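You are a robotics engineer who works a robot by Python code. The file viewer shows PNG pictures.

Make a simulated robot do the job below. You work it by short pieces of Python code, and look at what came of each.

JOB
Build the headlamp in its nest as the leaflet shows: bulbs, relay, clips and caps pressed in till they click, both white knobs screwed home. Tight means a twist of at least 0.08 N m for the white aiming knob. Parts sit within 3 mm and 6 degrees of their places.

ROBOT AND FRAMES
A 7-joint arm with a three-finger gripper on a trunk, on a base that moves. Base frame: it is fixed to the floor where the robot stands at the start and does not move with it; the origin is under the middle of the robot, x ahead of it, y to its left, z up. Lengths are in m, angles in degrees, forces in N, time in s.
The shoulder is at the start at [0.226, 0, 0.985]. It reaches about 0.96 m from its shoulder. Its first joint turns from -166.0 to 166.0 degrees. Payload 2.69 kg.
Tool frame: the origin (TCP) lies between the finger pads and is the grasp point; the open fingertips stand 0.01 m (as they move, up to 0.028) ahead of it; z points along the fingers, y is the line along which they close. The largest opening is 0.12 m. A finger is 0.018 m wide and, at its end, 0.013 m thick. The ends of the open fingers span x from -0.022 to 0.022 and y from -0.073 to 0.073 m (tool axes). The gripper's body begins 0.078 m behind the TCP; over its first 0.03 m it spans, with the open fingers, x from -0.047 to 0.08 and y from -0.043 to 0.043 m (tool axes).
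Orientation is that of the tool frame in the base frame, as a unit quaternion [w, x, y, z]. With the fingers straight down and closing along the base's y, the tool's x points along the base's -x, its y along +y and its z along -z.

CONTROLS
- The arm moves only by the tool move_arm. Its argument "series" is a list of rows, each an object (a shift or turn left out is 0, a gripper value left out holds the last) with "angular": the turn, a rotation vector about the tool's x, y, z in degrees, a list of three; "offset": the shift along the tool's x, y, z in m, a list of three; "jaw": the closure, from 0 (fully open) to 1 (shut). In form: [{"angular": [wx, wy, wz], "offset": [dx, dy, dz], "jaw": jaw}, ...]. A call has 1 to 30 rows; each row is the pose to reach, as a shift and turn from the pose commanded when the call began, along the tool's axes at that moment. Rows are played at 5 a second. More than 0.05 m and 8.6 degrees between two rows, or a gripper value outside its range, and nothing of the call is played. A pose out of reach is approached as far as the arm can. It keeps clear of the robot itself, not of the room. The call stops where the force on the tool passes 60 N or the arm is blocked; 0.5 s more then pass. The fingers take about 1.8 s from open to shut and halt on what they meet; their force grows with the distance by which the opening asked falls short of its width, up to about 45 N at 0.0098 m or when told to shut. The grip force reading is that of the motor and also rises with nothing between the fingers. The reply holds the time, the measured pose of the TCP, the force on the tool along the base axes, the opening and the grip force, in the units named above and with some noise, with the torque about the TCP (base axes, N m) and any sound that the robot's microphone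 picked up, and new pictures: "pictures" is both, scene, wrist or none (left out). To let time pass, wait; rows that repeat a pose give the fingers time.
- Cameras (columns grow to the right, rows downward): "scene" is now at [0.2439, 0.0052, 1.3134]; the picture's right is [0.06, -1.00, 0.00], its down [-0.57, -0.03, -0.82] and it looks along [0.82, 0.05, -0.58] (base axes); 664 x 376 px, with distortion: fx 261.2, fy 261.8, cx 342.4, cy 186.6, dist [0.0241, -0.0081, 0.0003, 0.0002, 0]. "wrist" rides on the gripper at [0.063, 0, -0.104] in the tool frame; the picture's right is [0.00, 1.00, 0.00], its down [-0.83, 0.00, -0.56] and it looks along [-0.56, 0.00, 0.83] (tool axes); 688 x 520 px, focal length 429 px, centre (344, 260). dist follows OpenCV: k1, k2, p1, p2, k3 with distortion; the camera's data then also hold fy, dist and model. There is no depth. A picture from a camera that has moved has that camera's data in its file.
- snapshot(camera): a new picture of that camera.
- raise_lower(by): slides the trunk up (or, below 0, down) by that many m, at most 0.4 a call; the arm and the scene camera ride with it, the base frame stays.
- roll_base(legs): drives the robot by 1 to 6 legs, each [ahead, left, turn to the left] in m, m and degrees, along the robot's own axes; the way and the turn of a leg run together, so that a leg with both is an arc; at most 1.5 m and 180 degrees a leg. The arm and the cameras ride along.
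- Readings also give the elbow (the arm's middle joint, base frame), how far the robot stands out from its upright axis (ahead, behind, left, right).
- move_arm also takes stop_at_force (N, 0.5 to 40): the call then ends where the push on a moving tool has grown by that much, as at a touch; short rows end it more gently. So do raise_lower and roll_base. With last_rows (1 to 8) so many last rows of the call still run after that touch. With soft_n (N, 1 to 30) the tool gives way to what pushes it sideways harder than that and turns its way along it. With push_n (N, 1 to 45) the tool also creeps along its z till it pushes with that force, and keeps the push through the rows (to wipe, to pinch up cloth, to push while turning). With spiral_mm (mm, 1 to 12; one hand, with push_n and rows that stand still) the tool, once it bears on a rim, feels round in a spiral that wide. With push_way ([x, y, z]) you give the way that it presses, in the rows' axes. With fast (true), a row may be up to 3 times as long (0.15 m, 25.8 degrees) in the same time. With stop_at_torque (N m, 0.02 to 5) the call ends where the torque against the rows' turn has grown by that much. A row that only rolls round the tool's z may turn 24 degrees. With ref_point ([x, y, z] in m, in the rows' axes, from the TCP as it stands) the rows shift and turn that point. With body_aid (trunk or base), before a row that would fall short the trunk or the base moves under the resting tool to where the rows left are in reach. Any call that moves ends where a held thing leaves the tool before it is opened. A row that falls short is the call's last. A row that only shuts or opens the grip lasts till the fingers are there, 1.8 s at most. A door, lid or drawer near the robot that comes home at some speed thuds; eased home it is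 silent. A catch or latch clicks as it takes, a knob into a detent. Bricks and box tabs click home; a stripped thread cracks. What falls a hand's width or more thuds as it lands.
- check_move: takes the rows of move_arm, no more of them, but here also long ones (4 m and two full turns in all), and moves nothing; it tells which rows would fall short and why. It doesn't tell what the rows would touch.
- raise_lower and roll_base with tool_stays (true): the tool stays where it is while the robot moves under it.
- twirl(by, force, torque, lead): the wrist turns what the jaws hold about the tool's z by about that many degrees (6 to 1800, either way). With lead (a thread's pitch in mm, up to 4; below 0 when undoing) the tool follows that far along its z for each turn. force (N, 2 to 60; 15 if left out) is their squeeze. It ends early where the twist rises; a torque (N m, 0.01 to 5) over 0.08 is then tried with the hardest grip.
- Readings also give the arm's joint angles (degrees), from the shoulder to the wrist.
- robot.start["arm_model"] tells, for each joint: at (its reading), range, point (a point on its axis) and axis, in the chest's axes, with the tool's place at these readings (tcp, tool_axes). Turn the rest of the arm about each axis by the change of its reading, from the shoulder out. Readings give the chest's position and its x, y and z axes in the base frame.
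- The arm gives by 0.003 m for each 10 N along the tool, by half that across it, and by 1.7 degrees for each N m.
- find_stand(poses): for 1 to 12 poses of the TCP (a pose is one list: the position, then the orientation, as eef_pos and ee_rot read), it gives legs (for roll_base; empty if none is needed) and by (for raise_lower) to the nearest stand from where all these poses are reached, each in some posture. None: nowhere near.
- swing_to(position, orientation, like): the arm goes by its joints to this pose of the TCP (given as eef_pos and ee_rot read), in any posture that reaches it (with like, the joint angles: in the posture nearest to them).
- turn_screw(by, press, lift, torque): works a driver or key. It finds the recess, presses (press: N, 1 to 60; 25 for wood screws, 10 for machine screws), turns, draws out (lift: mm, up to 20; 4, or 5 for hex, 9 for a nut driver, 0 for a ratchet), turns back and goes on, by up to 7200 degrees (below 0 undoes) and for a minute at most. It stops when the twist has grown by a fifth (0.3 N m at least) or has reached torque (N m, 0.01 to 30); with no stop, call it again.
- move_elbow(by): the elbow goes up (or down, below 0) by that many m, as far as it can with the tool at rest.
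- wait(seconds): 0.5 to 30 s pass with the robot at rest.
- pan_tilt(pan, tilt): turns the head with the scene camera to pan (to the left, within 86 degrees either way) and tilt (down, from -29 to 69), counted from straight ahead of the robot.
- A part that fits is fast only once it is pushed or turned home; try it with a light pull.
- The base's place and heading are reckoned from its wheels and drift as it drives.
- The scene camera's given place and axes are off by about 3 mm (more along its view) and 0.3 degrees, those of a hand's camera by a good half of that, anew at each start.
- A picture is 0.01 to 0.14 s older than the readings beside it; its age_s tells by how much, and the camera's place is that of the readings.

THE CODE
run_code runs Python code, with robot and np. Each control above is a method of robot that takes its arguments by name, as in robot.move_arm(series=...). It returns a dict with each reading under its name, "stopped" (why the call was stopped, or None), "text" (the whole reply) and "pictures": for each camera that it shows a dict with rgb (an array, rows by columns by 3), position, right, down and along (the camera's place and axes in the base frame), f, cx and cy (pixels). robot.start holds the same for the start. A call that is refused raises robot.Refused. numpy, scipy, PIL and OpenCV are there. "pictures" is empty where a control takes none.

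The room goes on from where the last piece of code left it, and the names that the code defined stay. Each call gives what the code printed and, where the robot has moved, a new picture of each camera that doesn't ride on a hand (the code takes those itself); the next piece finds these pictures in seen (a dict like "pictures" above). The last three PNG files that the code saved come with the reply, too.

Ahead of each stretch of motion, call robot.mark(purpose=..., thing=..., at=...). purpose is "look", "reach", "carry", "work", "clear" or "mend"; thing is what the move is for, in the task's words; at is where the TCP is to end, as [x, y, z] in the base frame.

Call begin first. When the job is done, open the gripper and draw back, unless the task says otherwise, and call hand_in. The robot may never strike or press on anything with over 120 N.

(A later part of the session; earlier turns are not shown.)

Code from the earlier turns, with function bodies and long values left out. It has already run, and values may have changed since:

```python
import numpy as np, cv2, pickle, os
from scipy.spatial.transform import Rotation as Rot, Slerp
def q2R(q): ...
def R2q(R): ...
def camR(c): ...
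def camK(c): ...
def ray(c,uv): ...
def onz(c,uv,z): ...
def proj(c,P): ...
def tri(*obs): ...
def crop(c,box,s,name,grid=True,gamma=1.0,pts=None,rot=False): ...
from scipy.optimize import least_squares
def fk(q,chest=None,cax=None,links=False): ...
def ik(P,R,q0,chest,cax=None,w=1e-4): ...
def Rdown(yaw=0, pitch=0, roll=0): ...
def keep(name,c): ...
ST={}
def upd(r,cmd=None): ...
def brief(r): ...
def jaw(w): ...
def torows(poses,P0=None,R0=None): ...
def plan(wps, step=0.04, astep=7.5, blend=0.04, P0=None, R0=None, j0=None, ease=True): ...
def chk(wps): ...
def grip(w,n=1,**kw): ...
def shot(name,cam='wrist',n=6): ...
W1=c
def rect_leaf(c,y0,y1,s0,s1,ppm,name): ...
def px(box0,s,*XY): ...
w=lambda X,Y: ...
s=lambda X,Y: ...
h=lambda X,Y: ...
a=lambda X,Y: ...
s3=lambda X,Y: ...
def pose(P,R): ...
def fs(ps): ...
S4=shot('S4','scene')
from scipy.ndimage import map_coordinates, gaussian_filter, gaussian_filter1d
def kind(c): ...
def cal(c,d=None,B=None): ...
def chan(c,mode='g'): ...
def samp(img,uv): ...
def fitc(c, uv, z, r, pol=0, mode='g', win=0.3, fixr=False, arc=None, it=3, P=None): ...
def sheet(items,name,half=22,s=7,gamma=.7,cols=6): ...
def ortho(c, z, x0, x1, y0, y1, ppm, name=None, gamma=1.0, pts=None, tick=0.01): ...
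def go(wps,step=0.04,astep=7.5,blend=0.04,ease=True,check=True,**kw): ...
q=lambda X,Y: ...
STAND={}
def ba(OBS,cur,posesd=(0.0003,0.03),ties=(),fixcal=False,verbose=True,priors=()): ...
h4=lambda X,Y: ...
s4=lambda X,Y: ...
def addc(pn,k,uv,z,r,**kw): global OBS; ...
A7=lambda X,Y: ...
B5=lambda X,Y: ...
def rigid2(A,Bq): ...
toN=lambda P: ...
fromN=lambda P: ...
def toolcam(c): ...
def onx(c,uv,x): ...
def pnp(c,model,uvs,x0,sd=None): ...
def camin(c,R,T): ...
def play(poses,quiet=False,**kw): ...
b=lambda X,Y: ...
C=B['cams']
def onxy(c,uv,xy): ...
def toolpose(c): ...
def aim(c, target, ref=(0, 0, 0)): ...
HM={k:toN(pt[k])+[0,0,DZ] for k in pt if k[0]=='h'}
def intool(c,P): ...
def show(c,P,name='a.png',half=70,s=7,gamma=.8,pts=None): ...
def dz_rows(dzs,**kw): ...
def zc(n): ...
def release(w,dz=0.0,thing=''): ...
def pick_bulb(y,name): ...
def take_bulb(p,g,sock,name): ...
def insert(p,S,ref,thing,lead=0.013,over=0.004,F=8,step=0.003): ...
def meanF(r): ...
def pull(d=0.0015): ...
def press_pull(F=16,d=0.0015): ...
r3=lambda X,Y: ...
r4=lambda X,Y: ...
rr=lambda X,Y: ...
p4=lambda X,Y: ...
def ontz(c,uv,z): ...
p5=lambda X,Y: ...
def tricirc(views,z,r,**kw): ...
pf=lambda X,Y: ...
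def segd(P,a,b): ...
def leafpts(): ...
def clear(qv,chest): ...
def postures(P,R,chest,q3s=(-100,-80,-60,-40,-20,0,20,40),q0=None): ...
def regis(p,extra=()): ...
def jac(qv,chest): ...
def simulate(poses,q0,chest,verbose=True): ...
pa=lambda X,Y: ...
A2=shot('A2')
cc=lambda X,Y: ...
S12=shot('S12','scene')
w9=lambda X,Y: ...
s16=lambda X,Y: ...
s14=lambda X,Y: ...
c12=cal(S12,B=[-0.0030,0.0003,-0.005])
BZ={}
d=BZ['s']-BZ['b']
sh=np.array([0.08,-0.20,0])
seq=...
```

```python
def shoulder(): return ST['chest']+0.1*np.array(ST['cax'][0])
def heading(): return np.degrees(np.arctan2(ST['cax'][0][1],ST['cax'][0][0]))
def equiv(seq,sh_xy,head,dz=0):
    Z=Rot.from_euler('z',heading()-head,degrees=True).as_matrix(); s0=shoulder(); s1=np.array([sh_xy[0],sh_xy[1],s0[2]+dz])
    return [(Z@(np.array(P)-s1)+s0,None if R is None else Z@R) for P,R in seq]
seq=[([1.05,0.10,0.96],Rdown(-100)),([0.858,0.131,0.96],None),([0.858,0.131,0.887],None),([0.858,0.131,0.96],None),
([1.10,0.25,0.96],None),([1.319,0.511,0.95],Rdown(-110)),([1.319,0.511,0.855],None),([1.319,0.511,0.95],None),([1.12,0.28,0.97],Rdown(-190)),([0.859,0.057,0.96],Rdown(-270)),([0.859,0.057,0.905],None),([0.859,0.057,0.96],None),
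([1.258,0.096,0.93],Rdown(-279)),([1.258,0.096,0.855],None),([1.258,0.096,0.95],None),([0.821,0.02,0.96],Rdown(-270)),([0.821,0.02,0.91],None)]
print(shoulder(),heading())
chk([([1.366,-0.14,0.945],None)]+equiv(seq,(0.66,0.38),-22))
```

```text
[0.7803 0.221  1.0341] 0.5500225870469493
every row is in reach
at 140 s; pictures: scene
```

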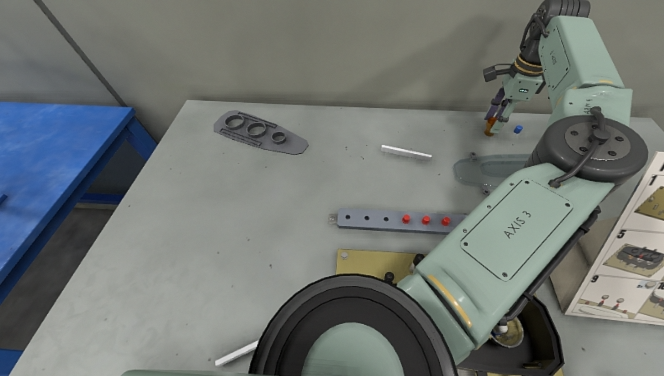

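```python
def leg_to(sh_xy,head):
    x,y,h=ST['r']['robot x, y, heading']; hh=np.radians(head)
    b=np.array(sh_xy)-0.2285*np.array([np.cos(hh),np.sin(hh)]); th=np.radians(head-h)
    D=Rot.from_euler('z',-np.radians(h)-th/2).as_matrix()[:2,:2]@(b-[x,y]); k=1 if abs(th)<1e-6 else (th/2)/np.sin(th/2)
    return [float(D[0]*k),float(D[1]*k),float(head-h)]
robot.mark(purpose='carry',thing='amber reflector',at=[0.858,0.131,0.888])
P=ST['cP'].copy()
wps=[(P+[0,0,0.075],None,None),([1.33,0.03,0.96],Rdown(-92),None),([1.15,0.20,0.965],Rdown(-78),None)]
o=simulate(plan(wps,blend=0.06),ST['q'],ST['chest']); assert min(x[1] for x in o)>0.03
r=go(wps,blend=0.06)
leg=leg_to((0.66,0.38),-22);print(leg)
r=upd(robot.roll_base(legs=[leg])); brief(r); print(r['robot x, y, heading'],shoulder(),r['elbow'])
S13=shot('S13','scene');STAND['S13']=4;crop(S13,(0,0,664,376),3,'a.png')
A3=shot('A3');STAND['A3']=4;crop(A3,(0,0,688,450),2.5,'b.png',gamma=.7,pts=proj(cal(A3),list(HM.values())))
```

```text
end q [ 71. 112. -74. 123. -63.  91. -46.] elbow [ 0.922 -0.08   1.178] min leaflet clearance 0.042 at row 0 min elbow z 1.096
t 143.4 P [1.1494, 0.1994, 0.9665] ypr [-78.1   0.2   0.3] F [0.0, -0.1, 0.7] T [0.01, 0.01, -0.02] w 0.0387 g 8.3 q [71.0, 109.4, -71.8, 123.1, -64.2, 93.7, -45.3]  
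   > joints allow a turn about the tool's z of: [50.0, -130.0]
[-0.14565155621210496, 0.22343134899513875, -22.4]
t 145.7 P [0.9989, 0.2246, 0.9659] ypr [-100.1   -0.     0.3] F [0.4, 0.5, -0.6] T [0.0, -0.04, 0.02] w 0.0386 g 6.5 q [70.9, 109.4, -71.8, 122.9, -64.1, 93.7, -45.3]  
[0.4524, 0.4677, -21.3] [0.6635 0.3842 1.0334] [0.6823, 0.0498, 1.1621]
at 146 s; pictures: scene, a.png, b.png
```

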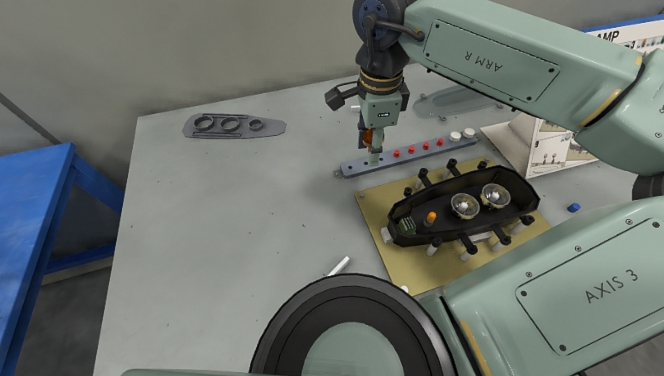

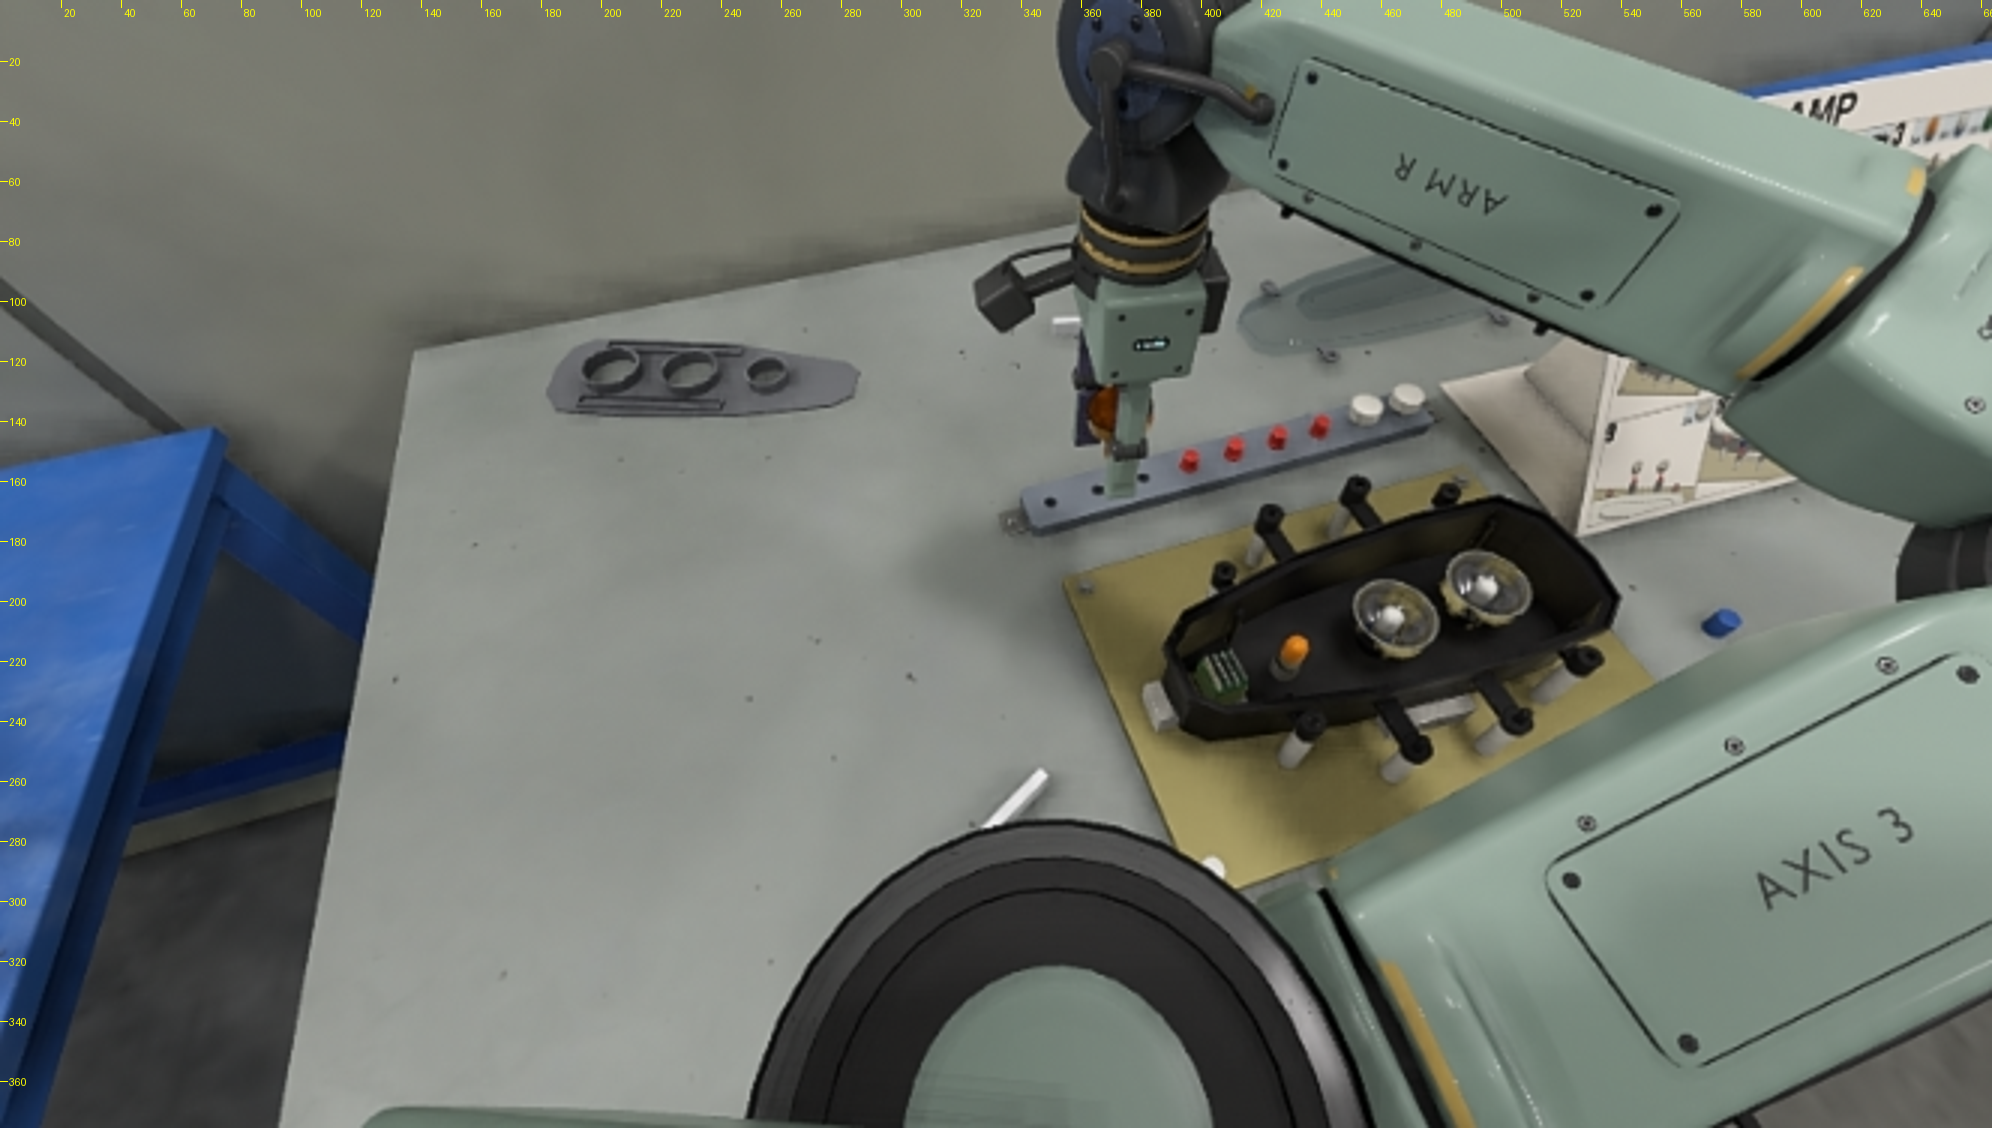

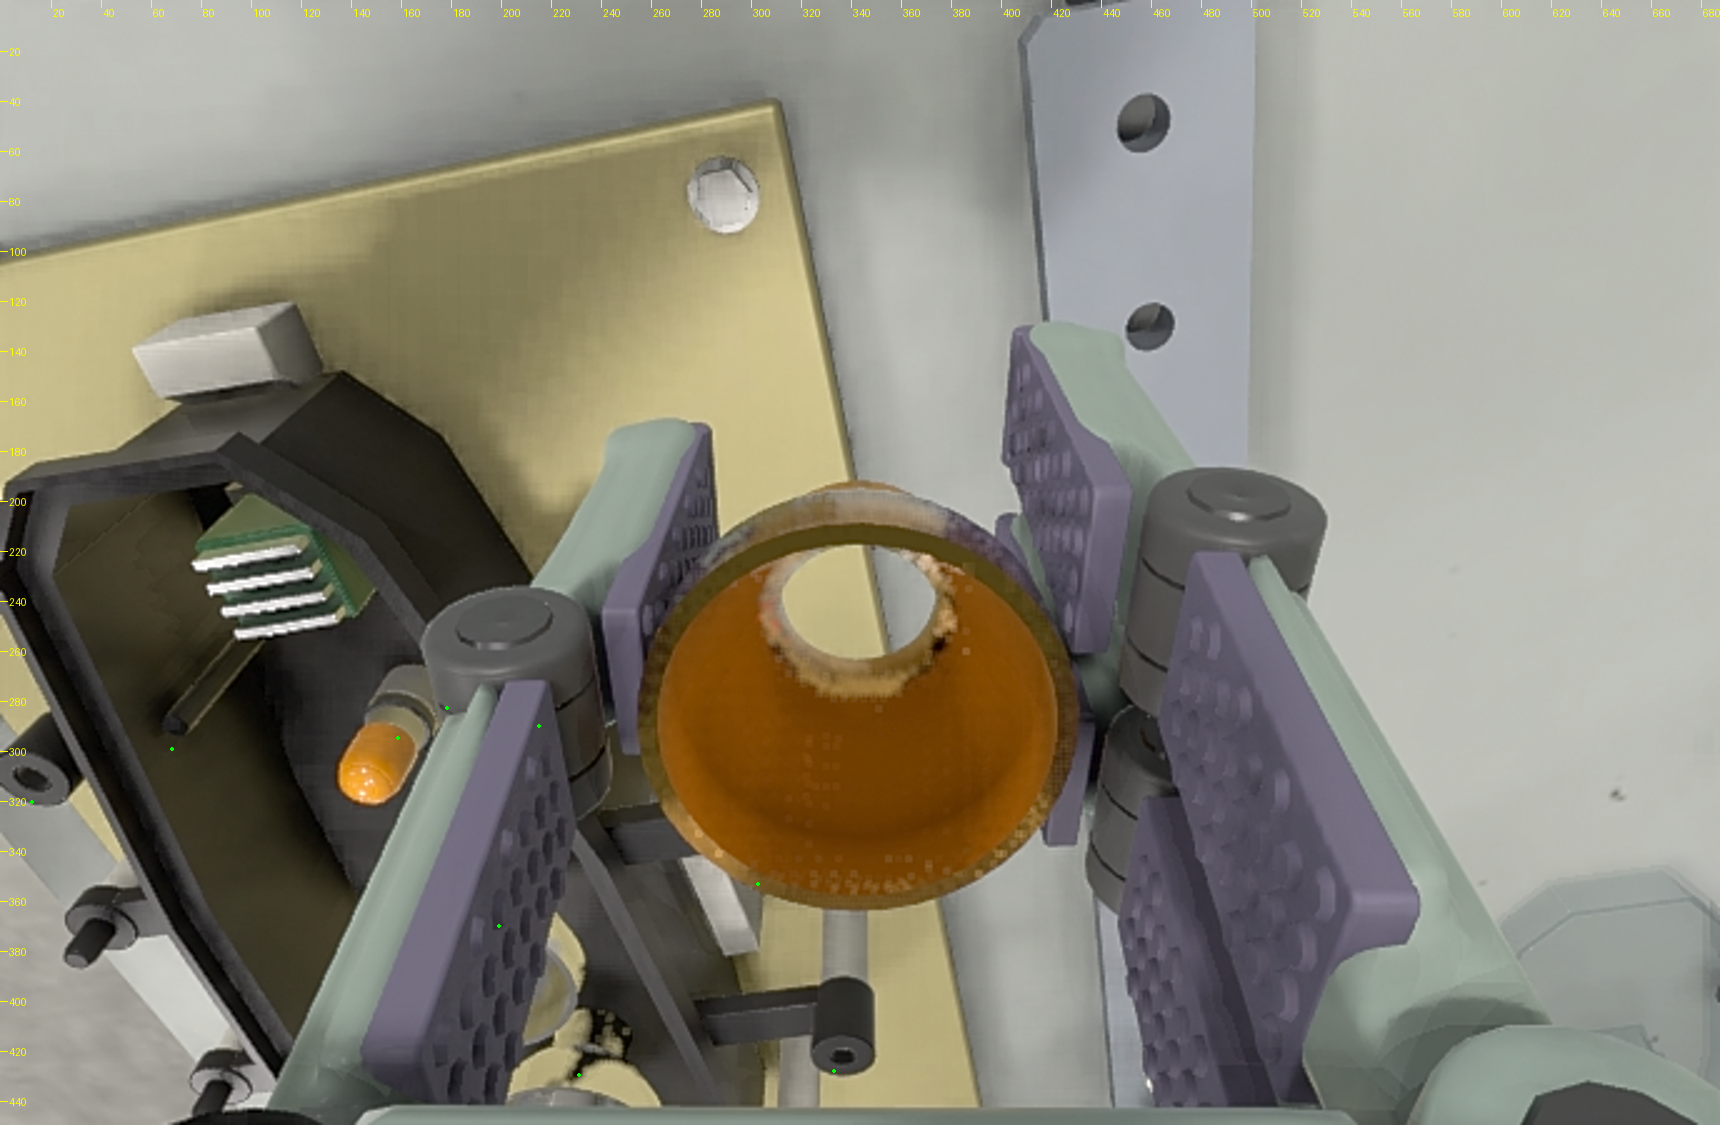

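```python
tc=toolcam(A3)
def circ3(c,top,bot,r,z0,**kw):
    # level circle of known radius: solve its height from the fitted radius
    z=z0
    for it in range(4):
        a1,a2=onz(c,top,z),onz(c,bot,z); f=fitc(c,None,z,np.linalg.norm(a1-a2)/2,P=(a1+a2)/2,**kw)
        z=c['position'][2]+(z-c['position'][2])*r/f['r']
    return f
fr=circ3(tc,q(858,523),q(858,909),0.02053,-0.024,mode='rgb',win=.04); print('rim',fr['C'],fr['r'],fr['res'])
zb=fr['C'][2]+0.039
print('bore bottom far edge',ontz(tc,q(858,660),zb)+[0.0095,0,0],'foot near edge',ontz(tc,q(858,480),zb))
tc2=toolcam(A2); print('before: bore',ontz(tc2,px((250,90),6,560,623),0.0538)+[0.0095,0,0],'foot',ontz(tc2,px((250,90),6,560,268),0.0538))
c=cal(A3);A=[];Bq=[]
for P,uv,r_,pol in[([1.058,0.238,0.8315],q(1143,122),0.0054,1),([1.058,0.196,0.8315],q(1150,326),0.0054,1),(HM['hKR'],q(843,1055),0.009,0),(HM['hNL'],q(30,776),0.0035,0)]:
    f=fitc(c,uv,P[2],r_,pol=pol,mode='s',win=.3);A.append(P);Bq.append(f['C']);print(f['C']-P,f['r'])
t4,R4_,T4,e=rigid2(A,Bq);print(np.degrees(t4),e*1e3)
ODO=(R4_,T4,t4)
def od(P): P=np.array(P,float); return np.r_[ODO[0]@P[:2]+ODO[1],P[2]]
print(od(HM['hs1'])-HM['hs1'])
crop(S13,(330,120,560,280),7,'a.png',gamma=.6,pts=proj(cal(S13),[od(v) for v in HM.values()]))
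```

```text
rim [ 0.0066 -0.     -0.0323] 0.020530000000034992 0.40604966493087696
bore bottom far edge [-0.0023  0.0001  0.0067] foot near edge [0.0125 0.     0.0067]
before: bore [-0.0006  0.0001  0.0538] foot [0.0137 0.     0.0538]
[0.0032 0.0065 0.    ] 0.0053397182078978155
[0.0037 0.0066 0.    ] 0.0053155096822734
[0.0037 0.0061 0.    ] 0.008828992601610231
[0.0037 0.0059 0.    ] 0.0033872494323629204
0.12534514936100355 [[ 0.1596 -0.0221]
 [-0.2188 -0.128 ]
 [ 0.1514  0.1492]
 [-0.0921  0.0009]]
[0.0036 0.0061 0.    ]
at 146 s; pictures: a.png
```

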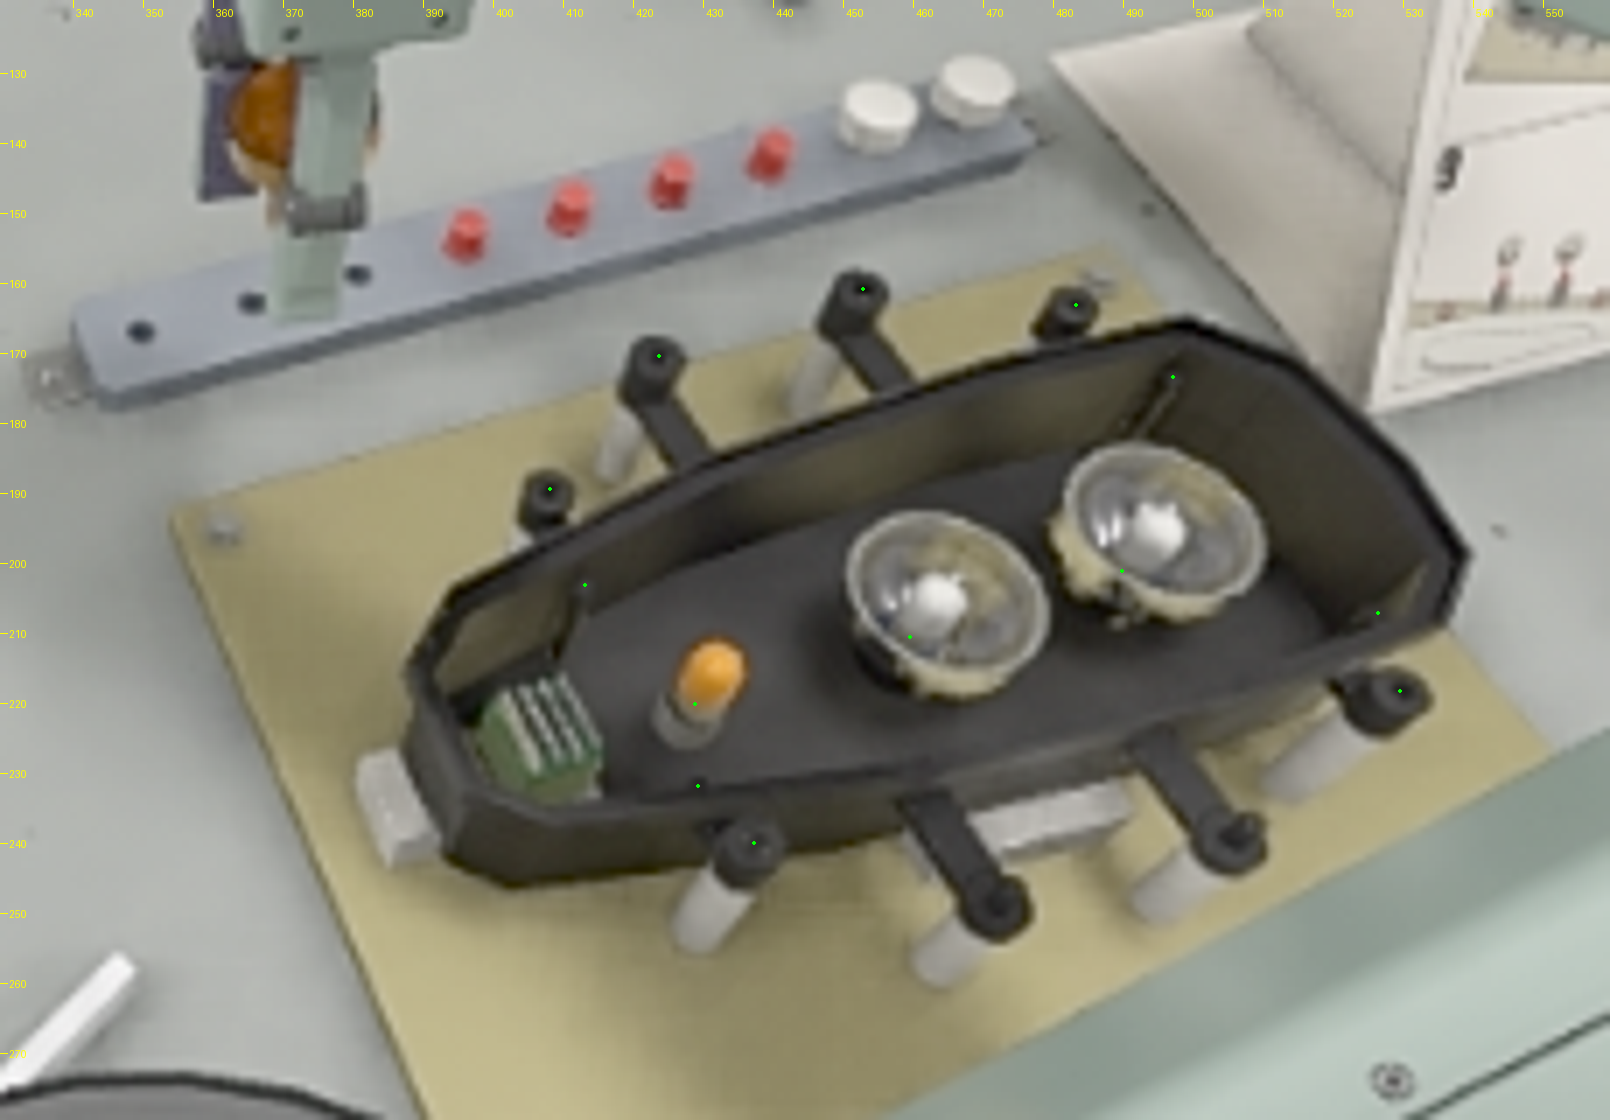

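```python
def fitc5(c,C0,r,n0=(0,0),win=.06,mode='rgb',pol=0,it=4):
    img=chan(c,mode); x=np.r_[C0,n0]; th=np.linspace(0,2*np.pi,90,endpoint=False); D=np.c_[np.cos(th),np.sin(th),0*th]
    for k in range(it):
        R=Rot.from_rotvec([x[3],x[4],0]).as_matrix(); rs=np.linspace(r*(1-win),r*(1+win),41)
        U=proj(c,(x[:3]+(rs[None,:,None]*D[:,None,:])@R.T).reshape(-1,3)).reshape(len(th),41,2)
        g=np.gradient(gaussian_filter1d(samp(img,U),2,axis=1,mode='nearest'),axis=1); g=np.linalg.norm(g,axis=2) if g.ndim==3 else (np.abs(g) if pol==0 else g*pol)
        i=g.argmax(1); E=U[np.arange(len(th)),i]; w_=np.minimum(g.max(1)/np.percentile(g.max(1),60),1)*((i>0)&(i<40))
        V=np.array([ray(c,e)[1] for e in E]); o=np.array(c['position'])
        def f(x):
            n=Rot.from_rotvec([x[3],x[4],0]).as_matrix()[:,2]; t=((x[:3]-o)@n)/(V@n); return w_*(np.linalg.norm(o+V*t[:,None]-x[:3],axis=1)-r)/(np.linalg.norm(x[:3]-o)/c['f'])
        s=least_squares(f,x,loss='cauchy',f_scale=.4,x_scale=[1e-3]*3+[.02]*2); x=s.x
    R=Rot.from_rotvec([x[3],x[4],0]).as_matrix()
    return dict(C=x[:3],tilt=np.degrees(x[3:]),n=R[:,2],res=float(np.median(abs(s.fun))),out=proj(c,x[:3]+r*D[::3]@R.T))
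f0=fitc5(toolcam(A2),[0.0006,0,0.0148],0.02053);print('before',f0['C'],f0['tilt'],f0['res'])
f5=fitc5(tc,[0.002,0,-0.024],0.02053,n0=(0,-0.1));print(f5['C'],f5['tilt'],f5['res'],'bottom',f5['C']+0.039*f5['n'])
Rt=Rot.from_rotvec(np.radians([*f5['tilt'],0])).as_matrix(); th=np.linspace(0,6.28,30); D=np.c_[np.cos(th),np.sin(th),0*th]@Rt.T
crop(A3,(240,180,450,380),6,'a.png',pts=np.r_[f5['out'],proj(tc,f5['C']+0.039*f5['n']+0.0095*D),proj(tc,f5['C']+0.039*f5['n']+0.0135*D)])
```

```text
before [0.0007 0.0001 0.0147] [-0.075   0.2516] 0.1465958403188618
[ 0.0024  0.0003 -0.025 ] [-0.6424 -2.3365] 0.8234695059759218 bottom [0.0008 0.0007 0.014 ]
at 146 s; pictures: a.png
```

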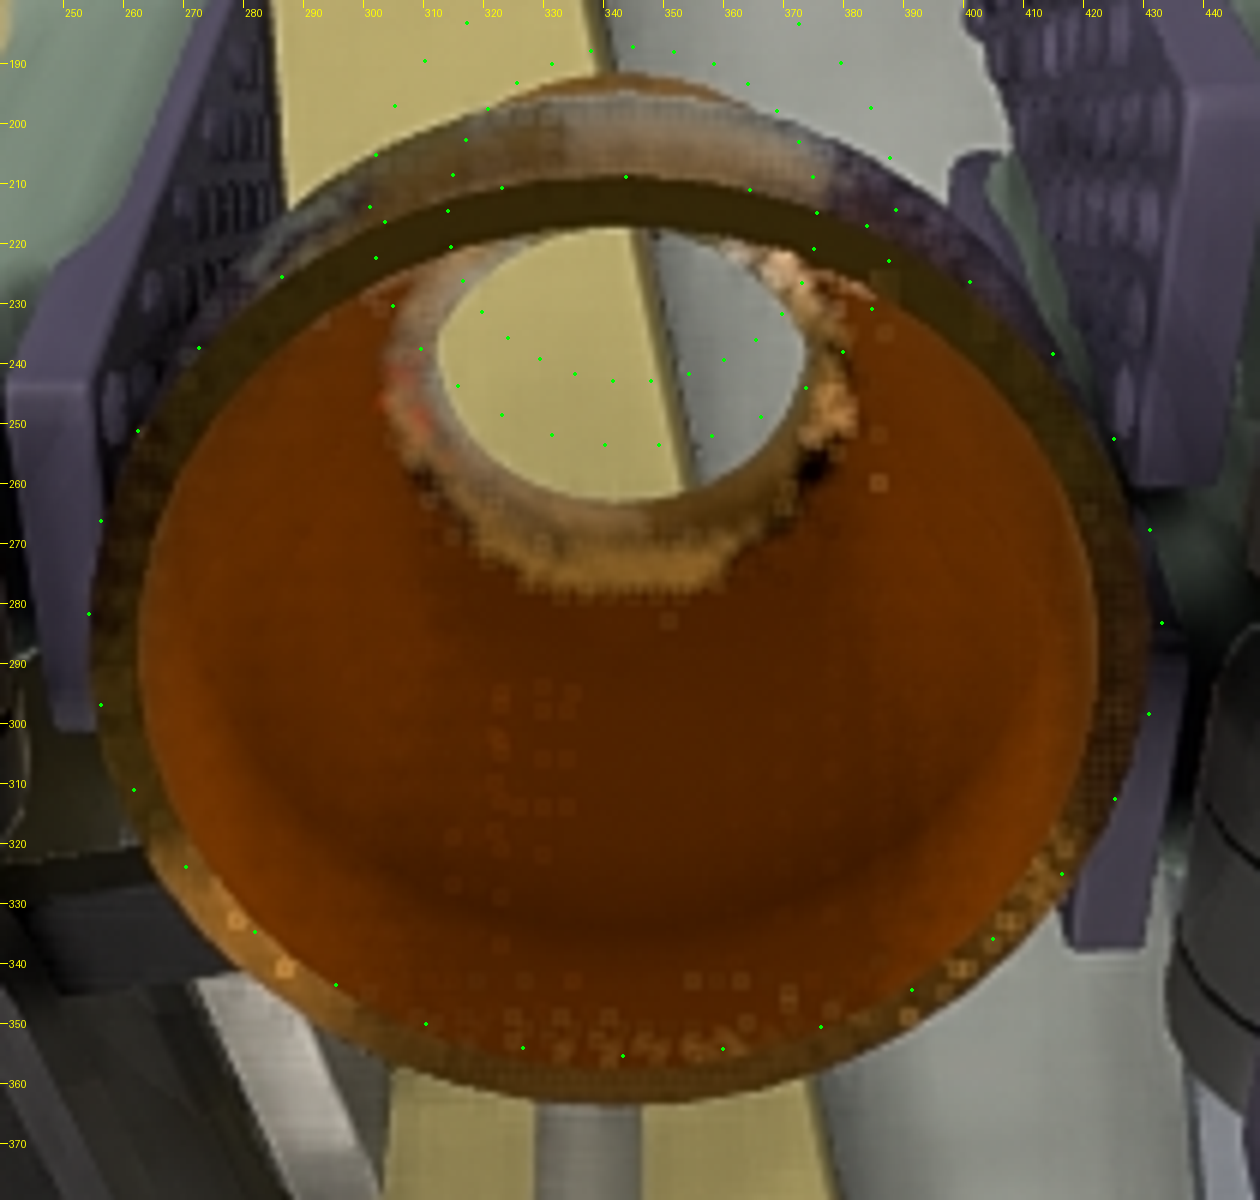

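```python
def refl_fit(c,top,bot,l,r_,borefar):
    th=np.linspace(0,2*np.pi,360); D0=np.c_[np.cos(th),np.sin(th),0*th]
    def f(x):
        R=Rot.from_rotvec([0,x[3],0]).as_matrix(); U=proj(c,x[:3]+0.02053*D0@R.T); V=proj(c,x[:3]+0.039*R[:,2]+0.0095*D0@R.T)
        return [U[:,1].min()-top,U[:,1].max()-bot,U[:,0].min()-l,U[:,0].max()-r_,V[:,1].max()-borefar]
    s=least_squares(f,[0,0,-0.02,-0.1],x_scale=[1e-3]*3+[.02],diff_step=None); x=s.x; R=Rot.from_rotvec([0,x[3],0]).as_matrix()
    print('rim',x[:3],'tilt',np.degrees(x[3]),'bottom',x[:3]+0.039*R[:,2],s.fun); return x
x=refl_fit(tc,209,363.2,254.7,431,263.2)
f5=fitc5(tc,x[:3],0.02053,n0=(0,x[3]),win=.04);print(f5['C'],f5['tilt'],f5['res'],'bottom',f5['C']+0.039*f5['n'])
```

```text
rim [ 0.0008  0.0001 -0.0238] tilt -10.50625743694716 bottom [-0.0064  0.0001  0.0146] [-0.4847  0.9852  0.6872 -0.688  -0.5345]
[ 0.0014  0.0001 -0.0248] [ 0.266  -8.8853] 0.15934740917418988 bottom [-0.0046 -0.0001  0.0137]
at 146 s; pictures: none, as the robot has not moved
```

```python
S1w=od(HM['hs1']); Ra=Rdown(-180,-9.5); refA=np.array([-0.0055,0,0.014])
Hh=np.array([S1w[0],S1w[1],0.912])-Ra@refA
print(Hh)
chk([(Hh+[0.02,0.01,0.035],Ra),(Hh,None),(Hh-[0,0,0.055],None)])
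robot.mark(purpose='mend',thing='amber reflector',at=list(Hh-[0,0,0.055]))
r=go([(Hh+[0.01,0.005,0.035],Ra,None),(Hh,None,None)],step=0.03,astep=6,blend=0.03)
A4=shot('A4');STAND['A4']=4;c=cal(A4)
crop(A4,(220,60,470,390),4,'a.png',gamma=.7,pts=proj(c,[S1w,S1w+[0,0,0.03]]))
```

```text
[0.8652 0.137  0.9267]
every row is in reach
t 150.0 P [0.8653, 0.138, 0.9271] ypr [180.   -9.4   0. ] F [-0.1, 0.0, -0.3] T [0.0, 0.03, 0.0] w 0.0386 g 6.9 q [108.7, 104.1, -69.7, 138.2, -67.5, 83.2, 11.2]  
   > joints allow a turn about the tool's z of: [40.0, -190.0]
at 150 s; pictures: scene, a.png
```

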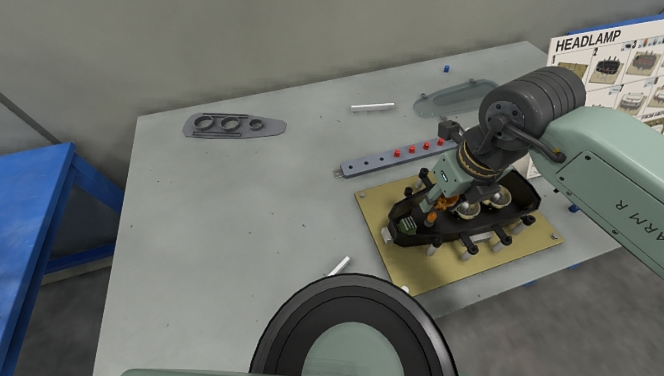

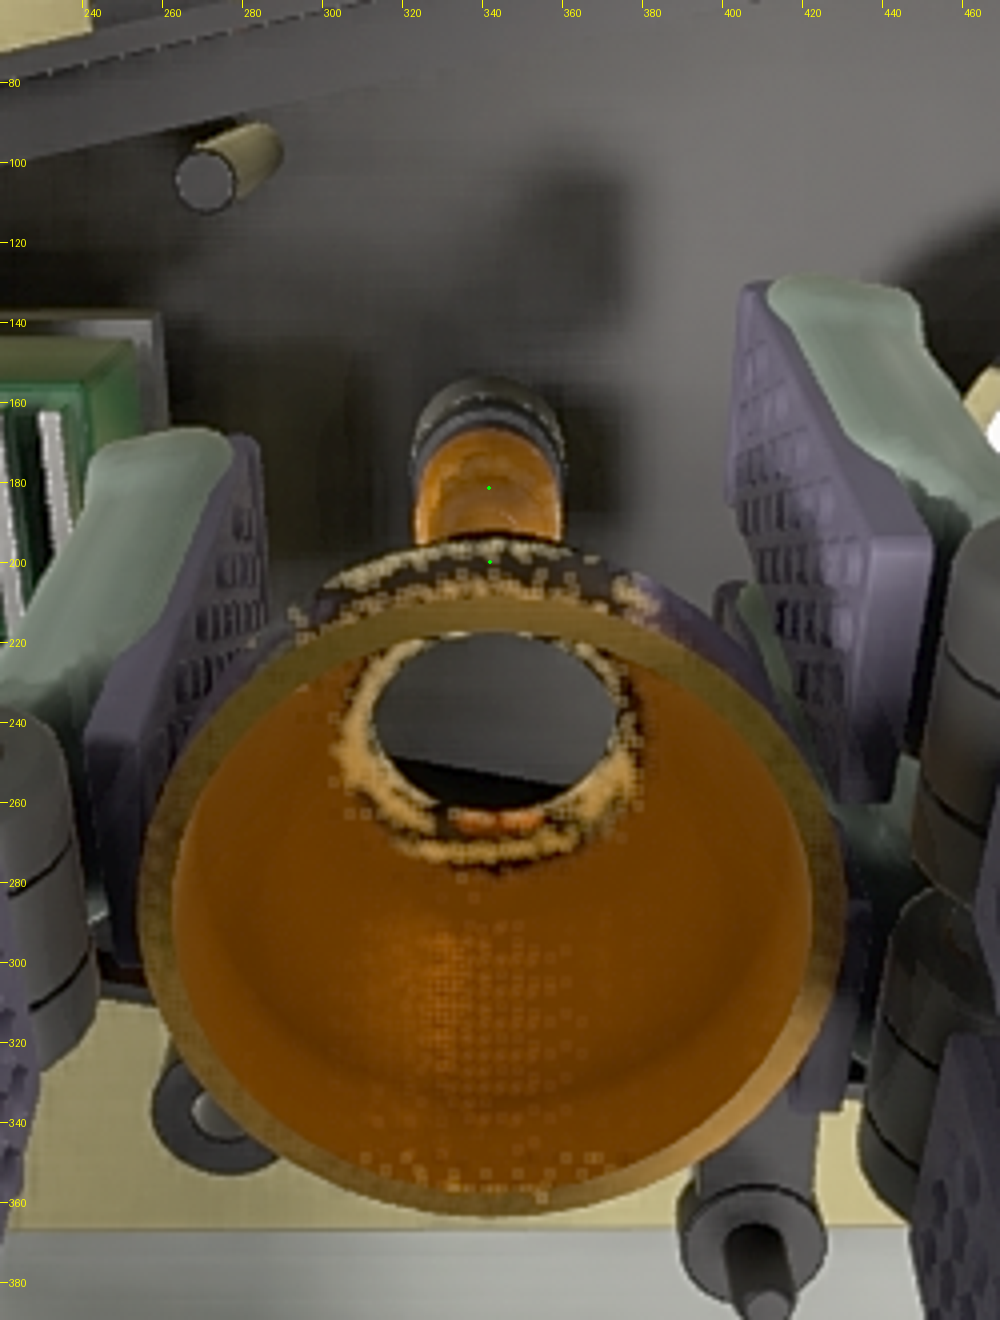

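```python
so=fitc(c,None,0.834,0.009,pol=0,mode='s',arc=(-70,70),win=.15,P=S1w,fixr=True);print(so['C'],S1w,so['res'])
gl=fitc(c,None,0.8557,0.00725,pol=-1,mode='red',arc=(-80,80),win=.2,P=S1w,fixr=True);print(gl['C'])
x=refl_fit(toolcam(A4),60+597/4-.5,60+1217/4-.5,220+138/4-.5,220+848/4-.5,60+810/4-.5)
S=(so['C']+S1w+gl['C'])/3; S[2]=0.857
Pin=aim(A4,S,(-0.0052,0.0001,0.014)); print(Pin)
ps=[(Pin+[0,0,d],ST['cR'],None) for d in(0.05,0.043,0.036,0.029,0.023,0.017,0.012,0.007,0.003,0.0)]
r=play(ps,stop_at_force=4)
A5=shot('A5');print(toolpose(A5)[0]);crop(A5,(220,90,470,390),4,'a.png',gamma=.7)
```

```text
[0.8612 0.1371 0.834 ] [0.8621 0.137  0.8449] 0.17408450638305123
[0.864  0.1371 0.8557]
rim [ 0.0012  0.0001 -0.0245] tilt -9.963258543996044 bottom [-0.0055  0.0001  0.0139] [-0.3825  0.7903  0.5476 -0.5482 -0.4353]
[0.8648 0.1373 0.8698]
t 152.8 P [0.8647, 0.1369, 0.8711] ypr [180.   -9.4   0. ] F [-0.3, -0.9, -0.5] T [-0.03, -0.02, 0.0] w 0.0386 g 6.8 q [108.4, 101.2, -79.2, 141.6, -76.8, 78.6, 12.7]  
   > joints allow a turn about the tool's z of: [90.0, -180.0]
[0.8649 0.1364 0.8712]
at 153 s; pictures: scene, a.png
```

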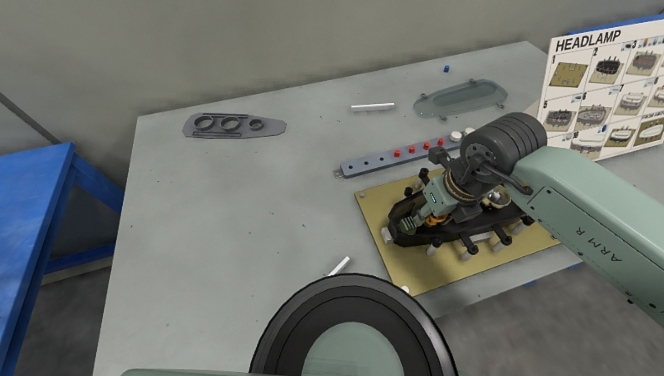

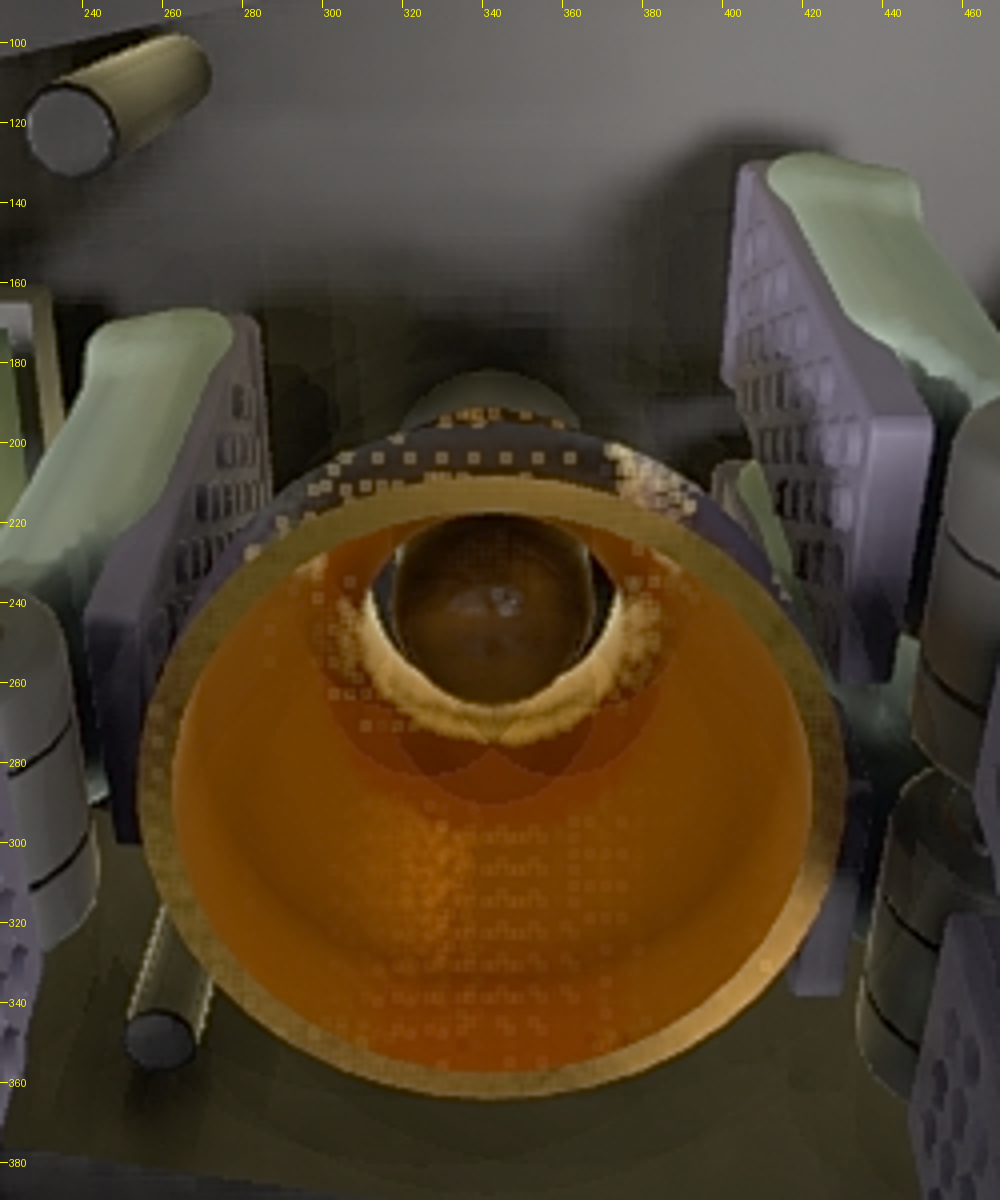

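```python
r=play([(ST['cP'],ST['cR'],jaw(w_)) for w_ in(0.0402,0.0402,0.0402,0.044,0.044,0.044)])
A6=shot('A6');tc=toolcam(A6);c=cal(A6)
f=fitc(c,None,0.873,0.02053,mode='rgb',win=.15,P=S1w);print(f['C'],f['r'],f['res'])
crop(A6,(220,90,470,390),4,'a.png',gamma=.7,pts=f['out'])
```

```text
t 154.2 P [0.8646, 0.1369, 0.8712] ypr [180.   -9.4   0. ] F [0.0, -0.2, -0.7] T [-0.03, -0.02, 0.02] w 0.0438 g 0.1 q [108.4, 101.2, -79.2, 141.6, -76.8, 78.6, 12.7]  
   > mean force: [0.27, -0.19, 0.05]
   > joints allow a turn about the tool's z of: [90.0, -180.0]
[0.863  0.1369 0.873 ] 0.0198027176736777 1.427508520426716
at 154 s; pictures: scene, a.png
```

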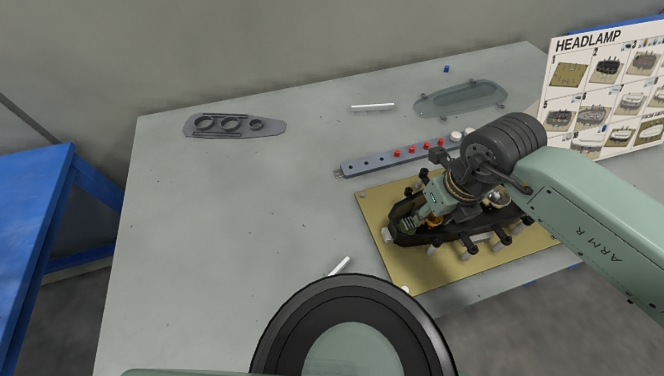

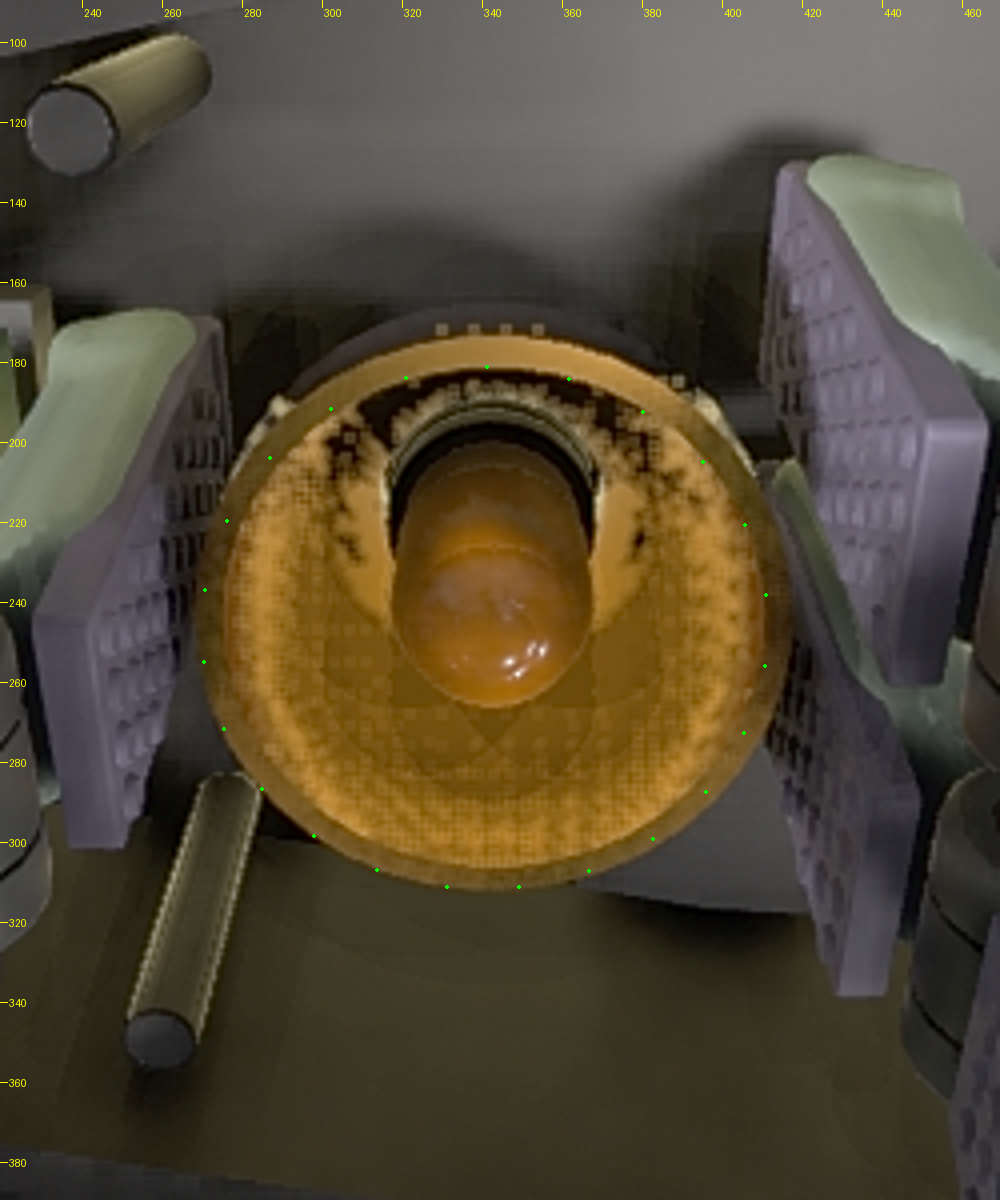

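```python
f=circ3(c,px((220,90),4,492,336),px((220,90),4,492,891),0.02053,0.873,mode='rgb',win=.04);print(f['C'],f['res'])
f5=fitc5(c,f['C'],0.02053,win=.04);print(f5['C'],f5['tilt'],f5['res'])
assert f5['C'][2]<0.8765
robot.mark(purpose='clear',thing='amber reflector',at=[0.865,0.137,0.95])
P=ST['cP'].copy()
r=go([(P+[0,0,0.045],None,None)],step=0.02)
Bm=od([1.319,0.511,0.833])
robot.mark(purpose='reach',thing='bezel',at=[Bm[0],Bm[1],0.855])
ax=np.array([np.cos(np.radians(-110.3)),np.sin(np.radians(-110.3)),0])
r=go([(P+[0.005,0,0.095],None,None),(np.r_[Bm[:2],0.975]-0.06*ax,Rdown(-110.3),jaw(0.10))],step=0.04,blend=0.04)
Z1=shot('Z1');STAND['Z1']=4
crop(Z1,(100,0,590,450),3,'a.png')
S14=shot('S14','scene');STAND['S14']=4;crop(S14,(370,140,550,270),8,'b.png',gamma=.6)
```

```text
[0.8648 0.1363 0.8749] 0.12604263324295673
[0.865  0.1363 0.8753] [ 0.3728 -0.6789] 0.15440620109807013
t 155.2 P [0.8626, 0.1361, 0.9181] ypr [180.   -9.5   0. ] F [0.1, -0.5, 0.4] T [-0.02, 0.01, 0.0] w 0.0438 g 0.0 q [108.9, 103.5, -71.5, 139.1, -69.3, 82.2, 11.3]  
   > joints allow a turn about the tool's z of: [40.0, -190.0]
t 159.9 P [1.3412, 0.5744, 0.9742] ypr [-110.    -0.2    0.1] F [-0.4, 0.4, -0.1] T [-0.01, 0.0, 0.01] w 0.0999 g 0.0 q [-28.5, 105.5, -98.1, 16.7, -77.8, 102.4, -45.9]  
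   > joints allow a turn about the tool's z of: [220.0, -120.0]
at 160 s; pictures: scene, a.png, b.png
```

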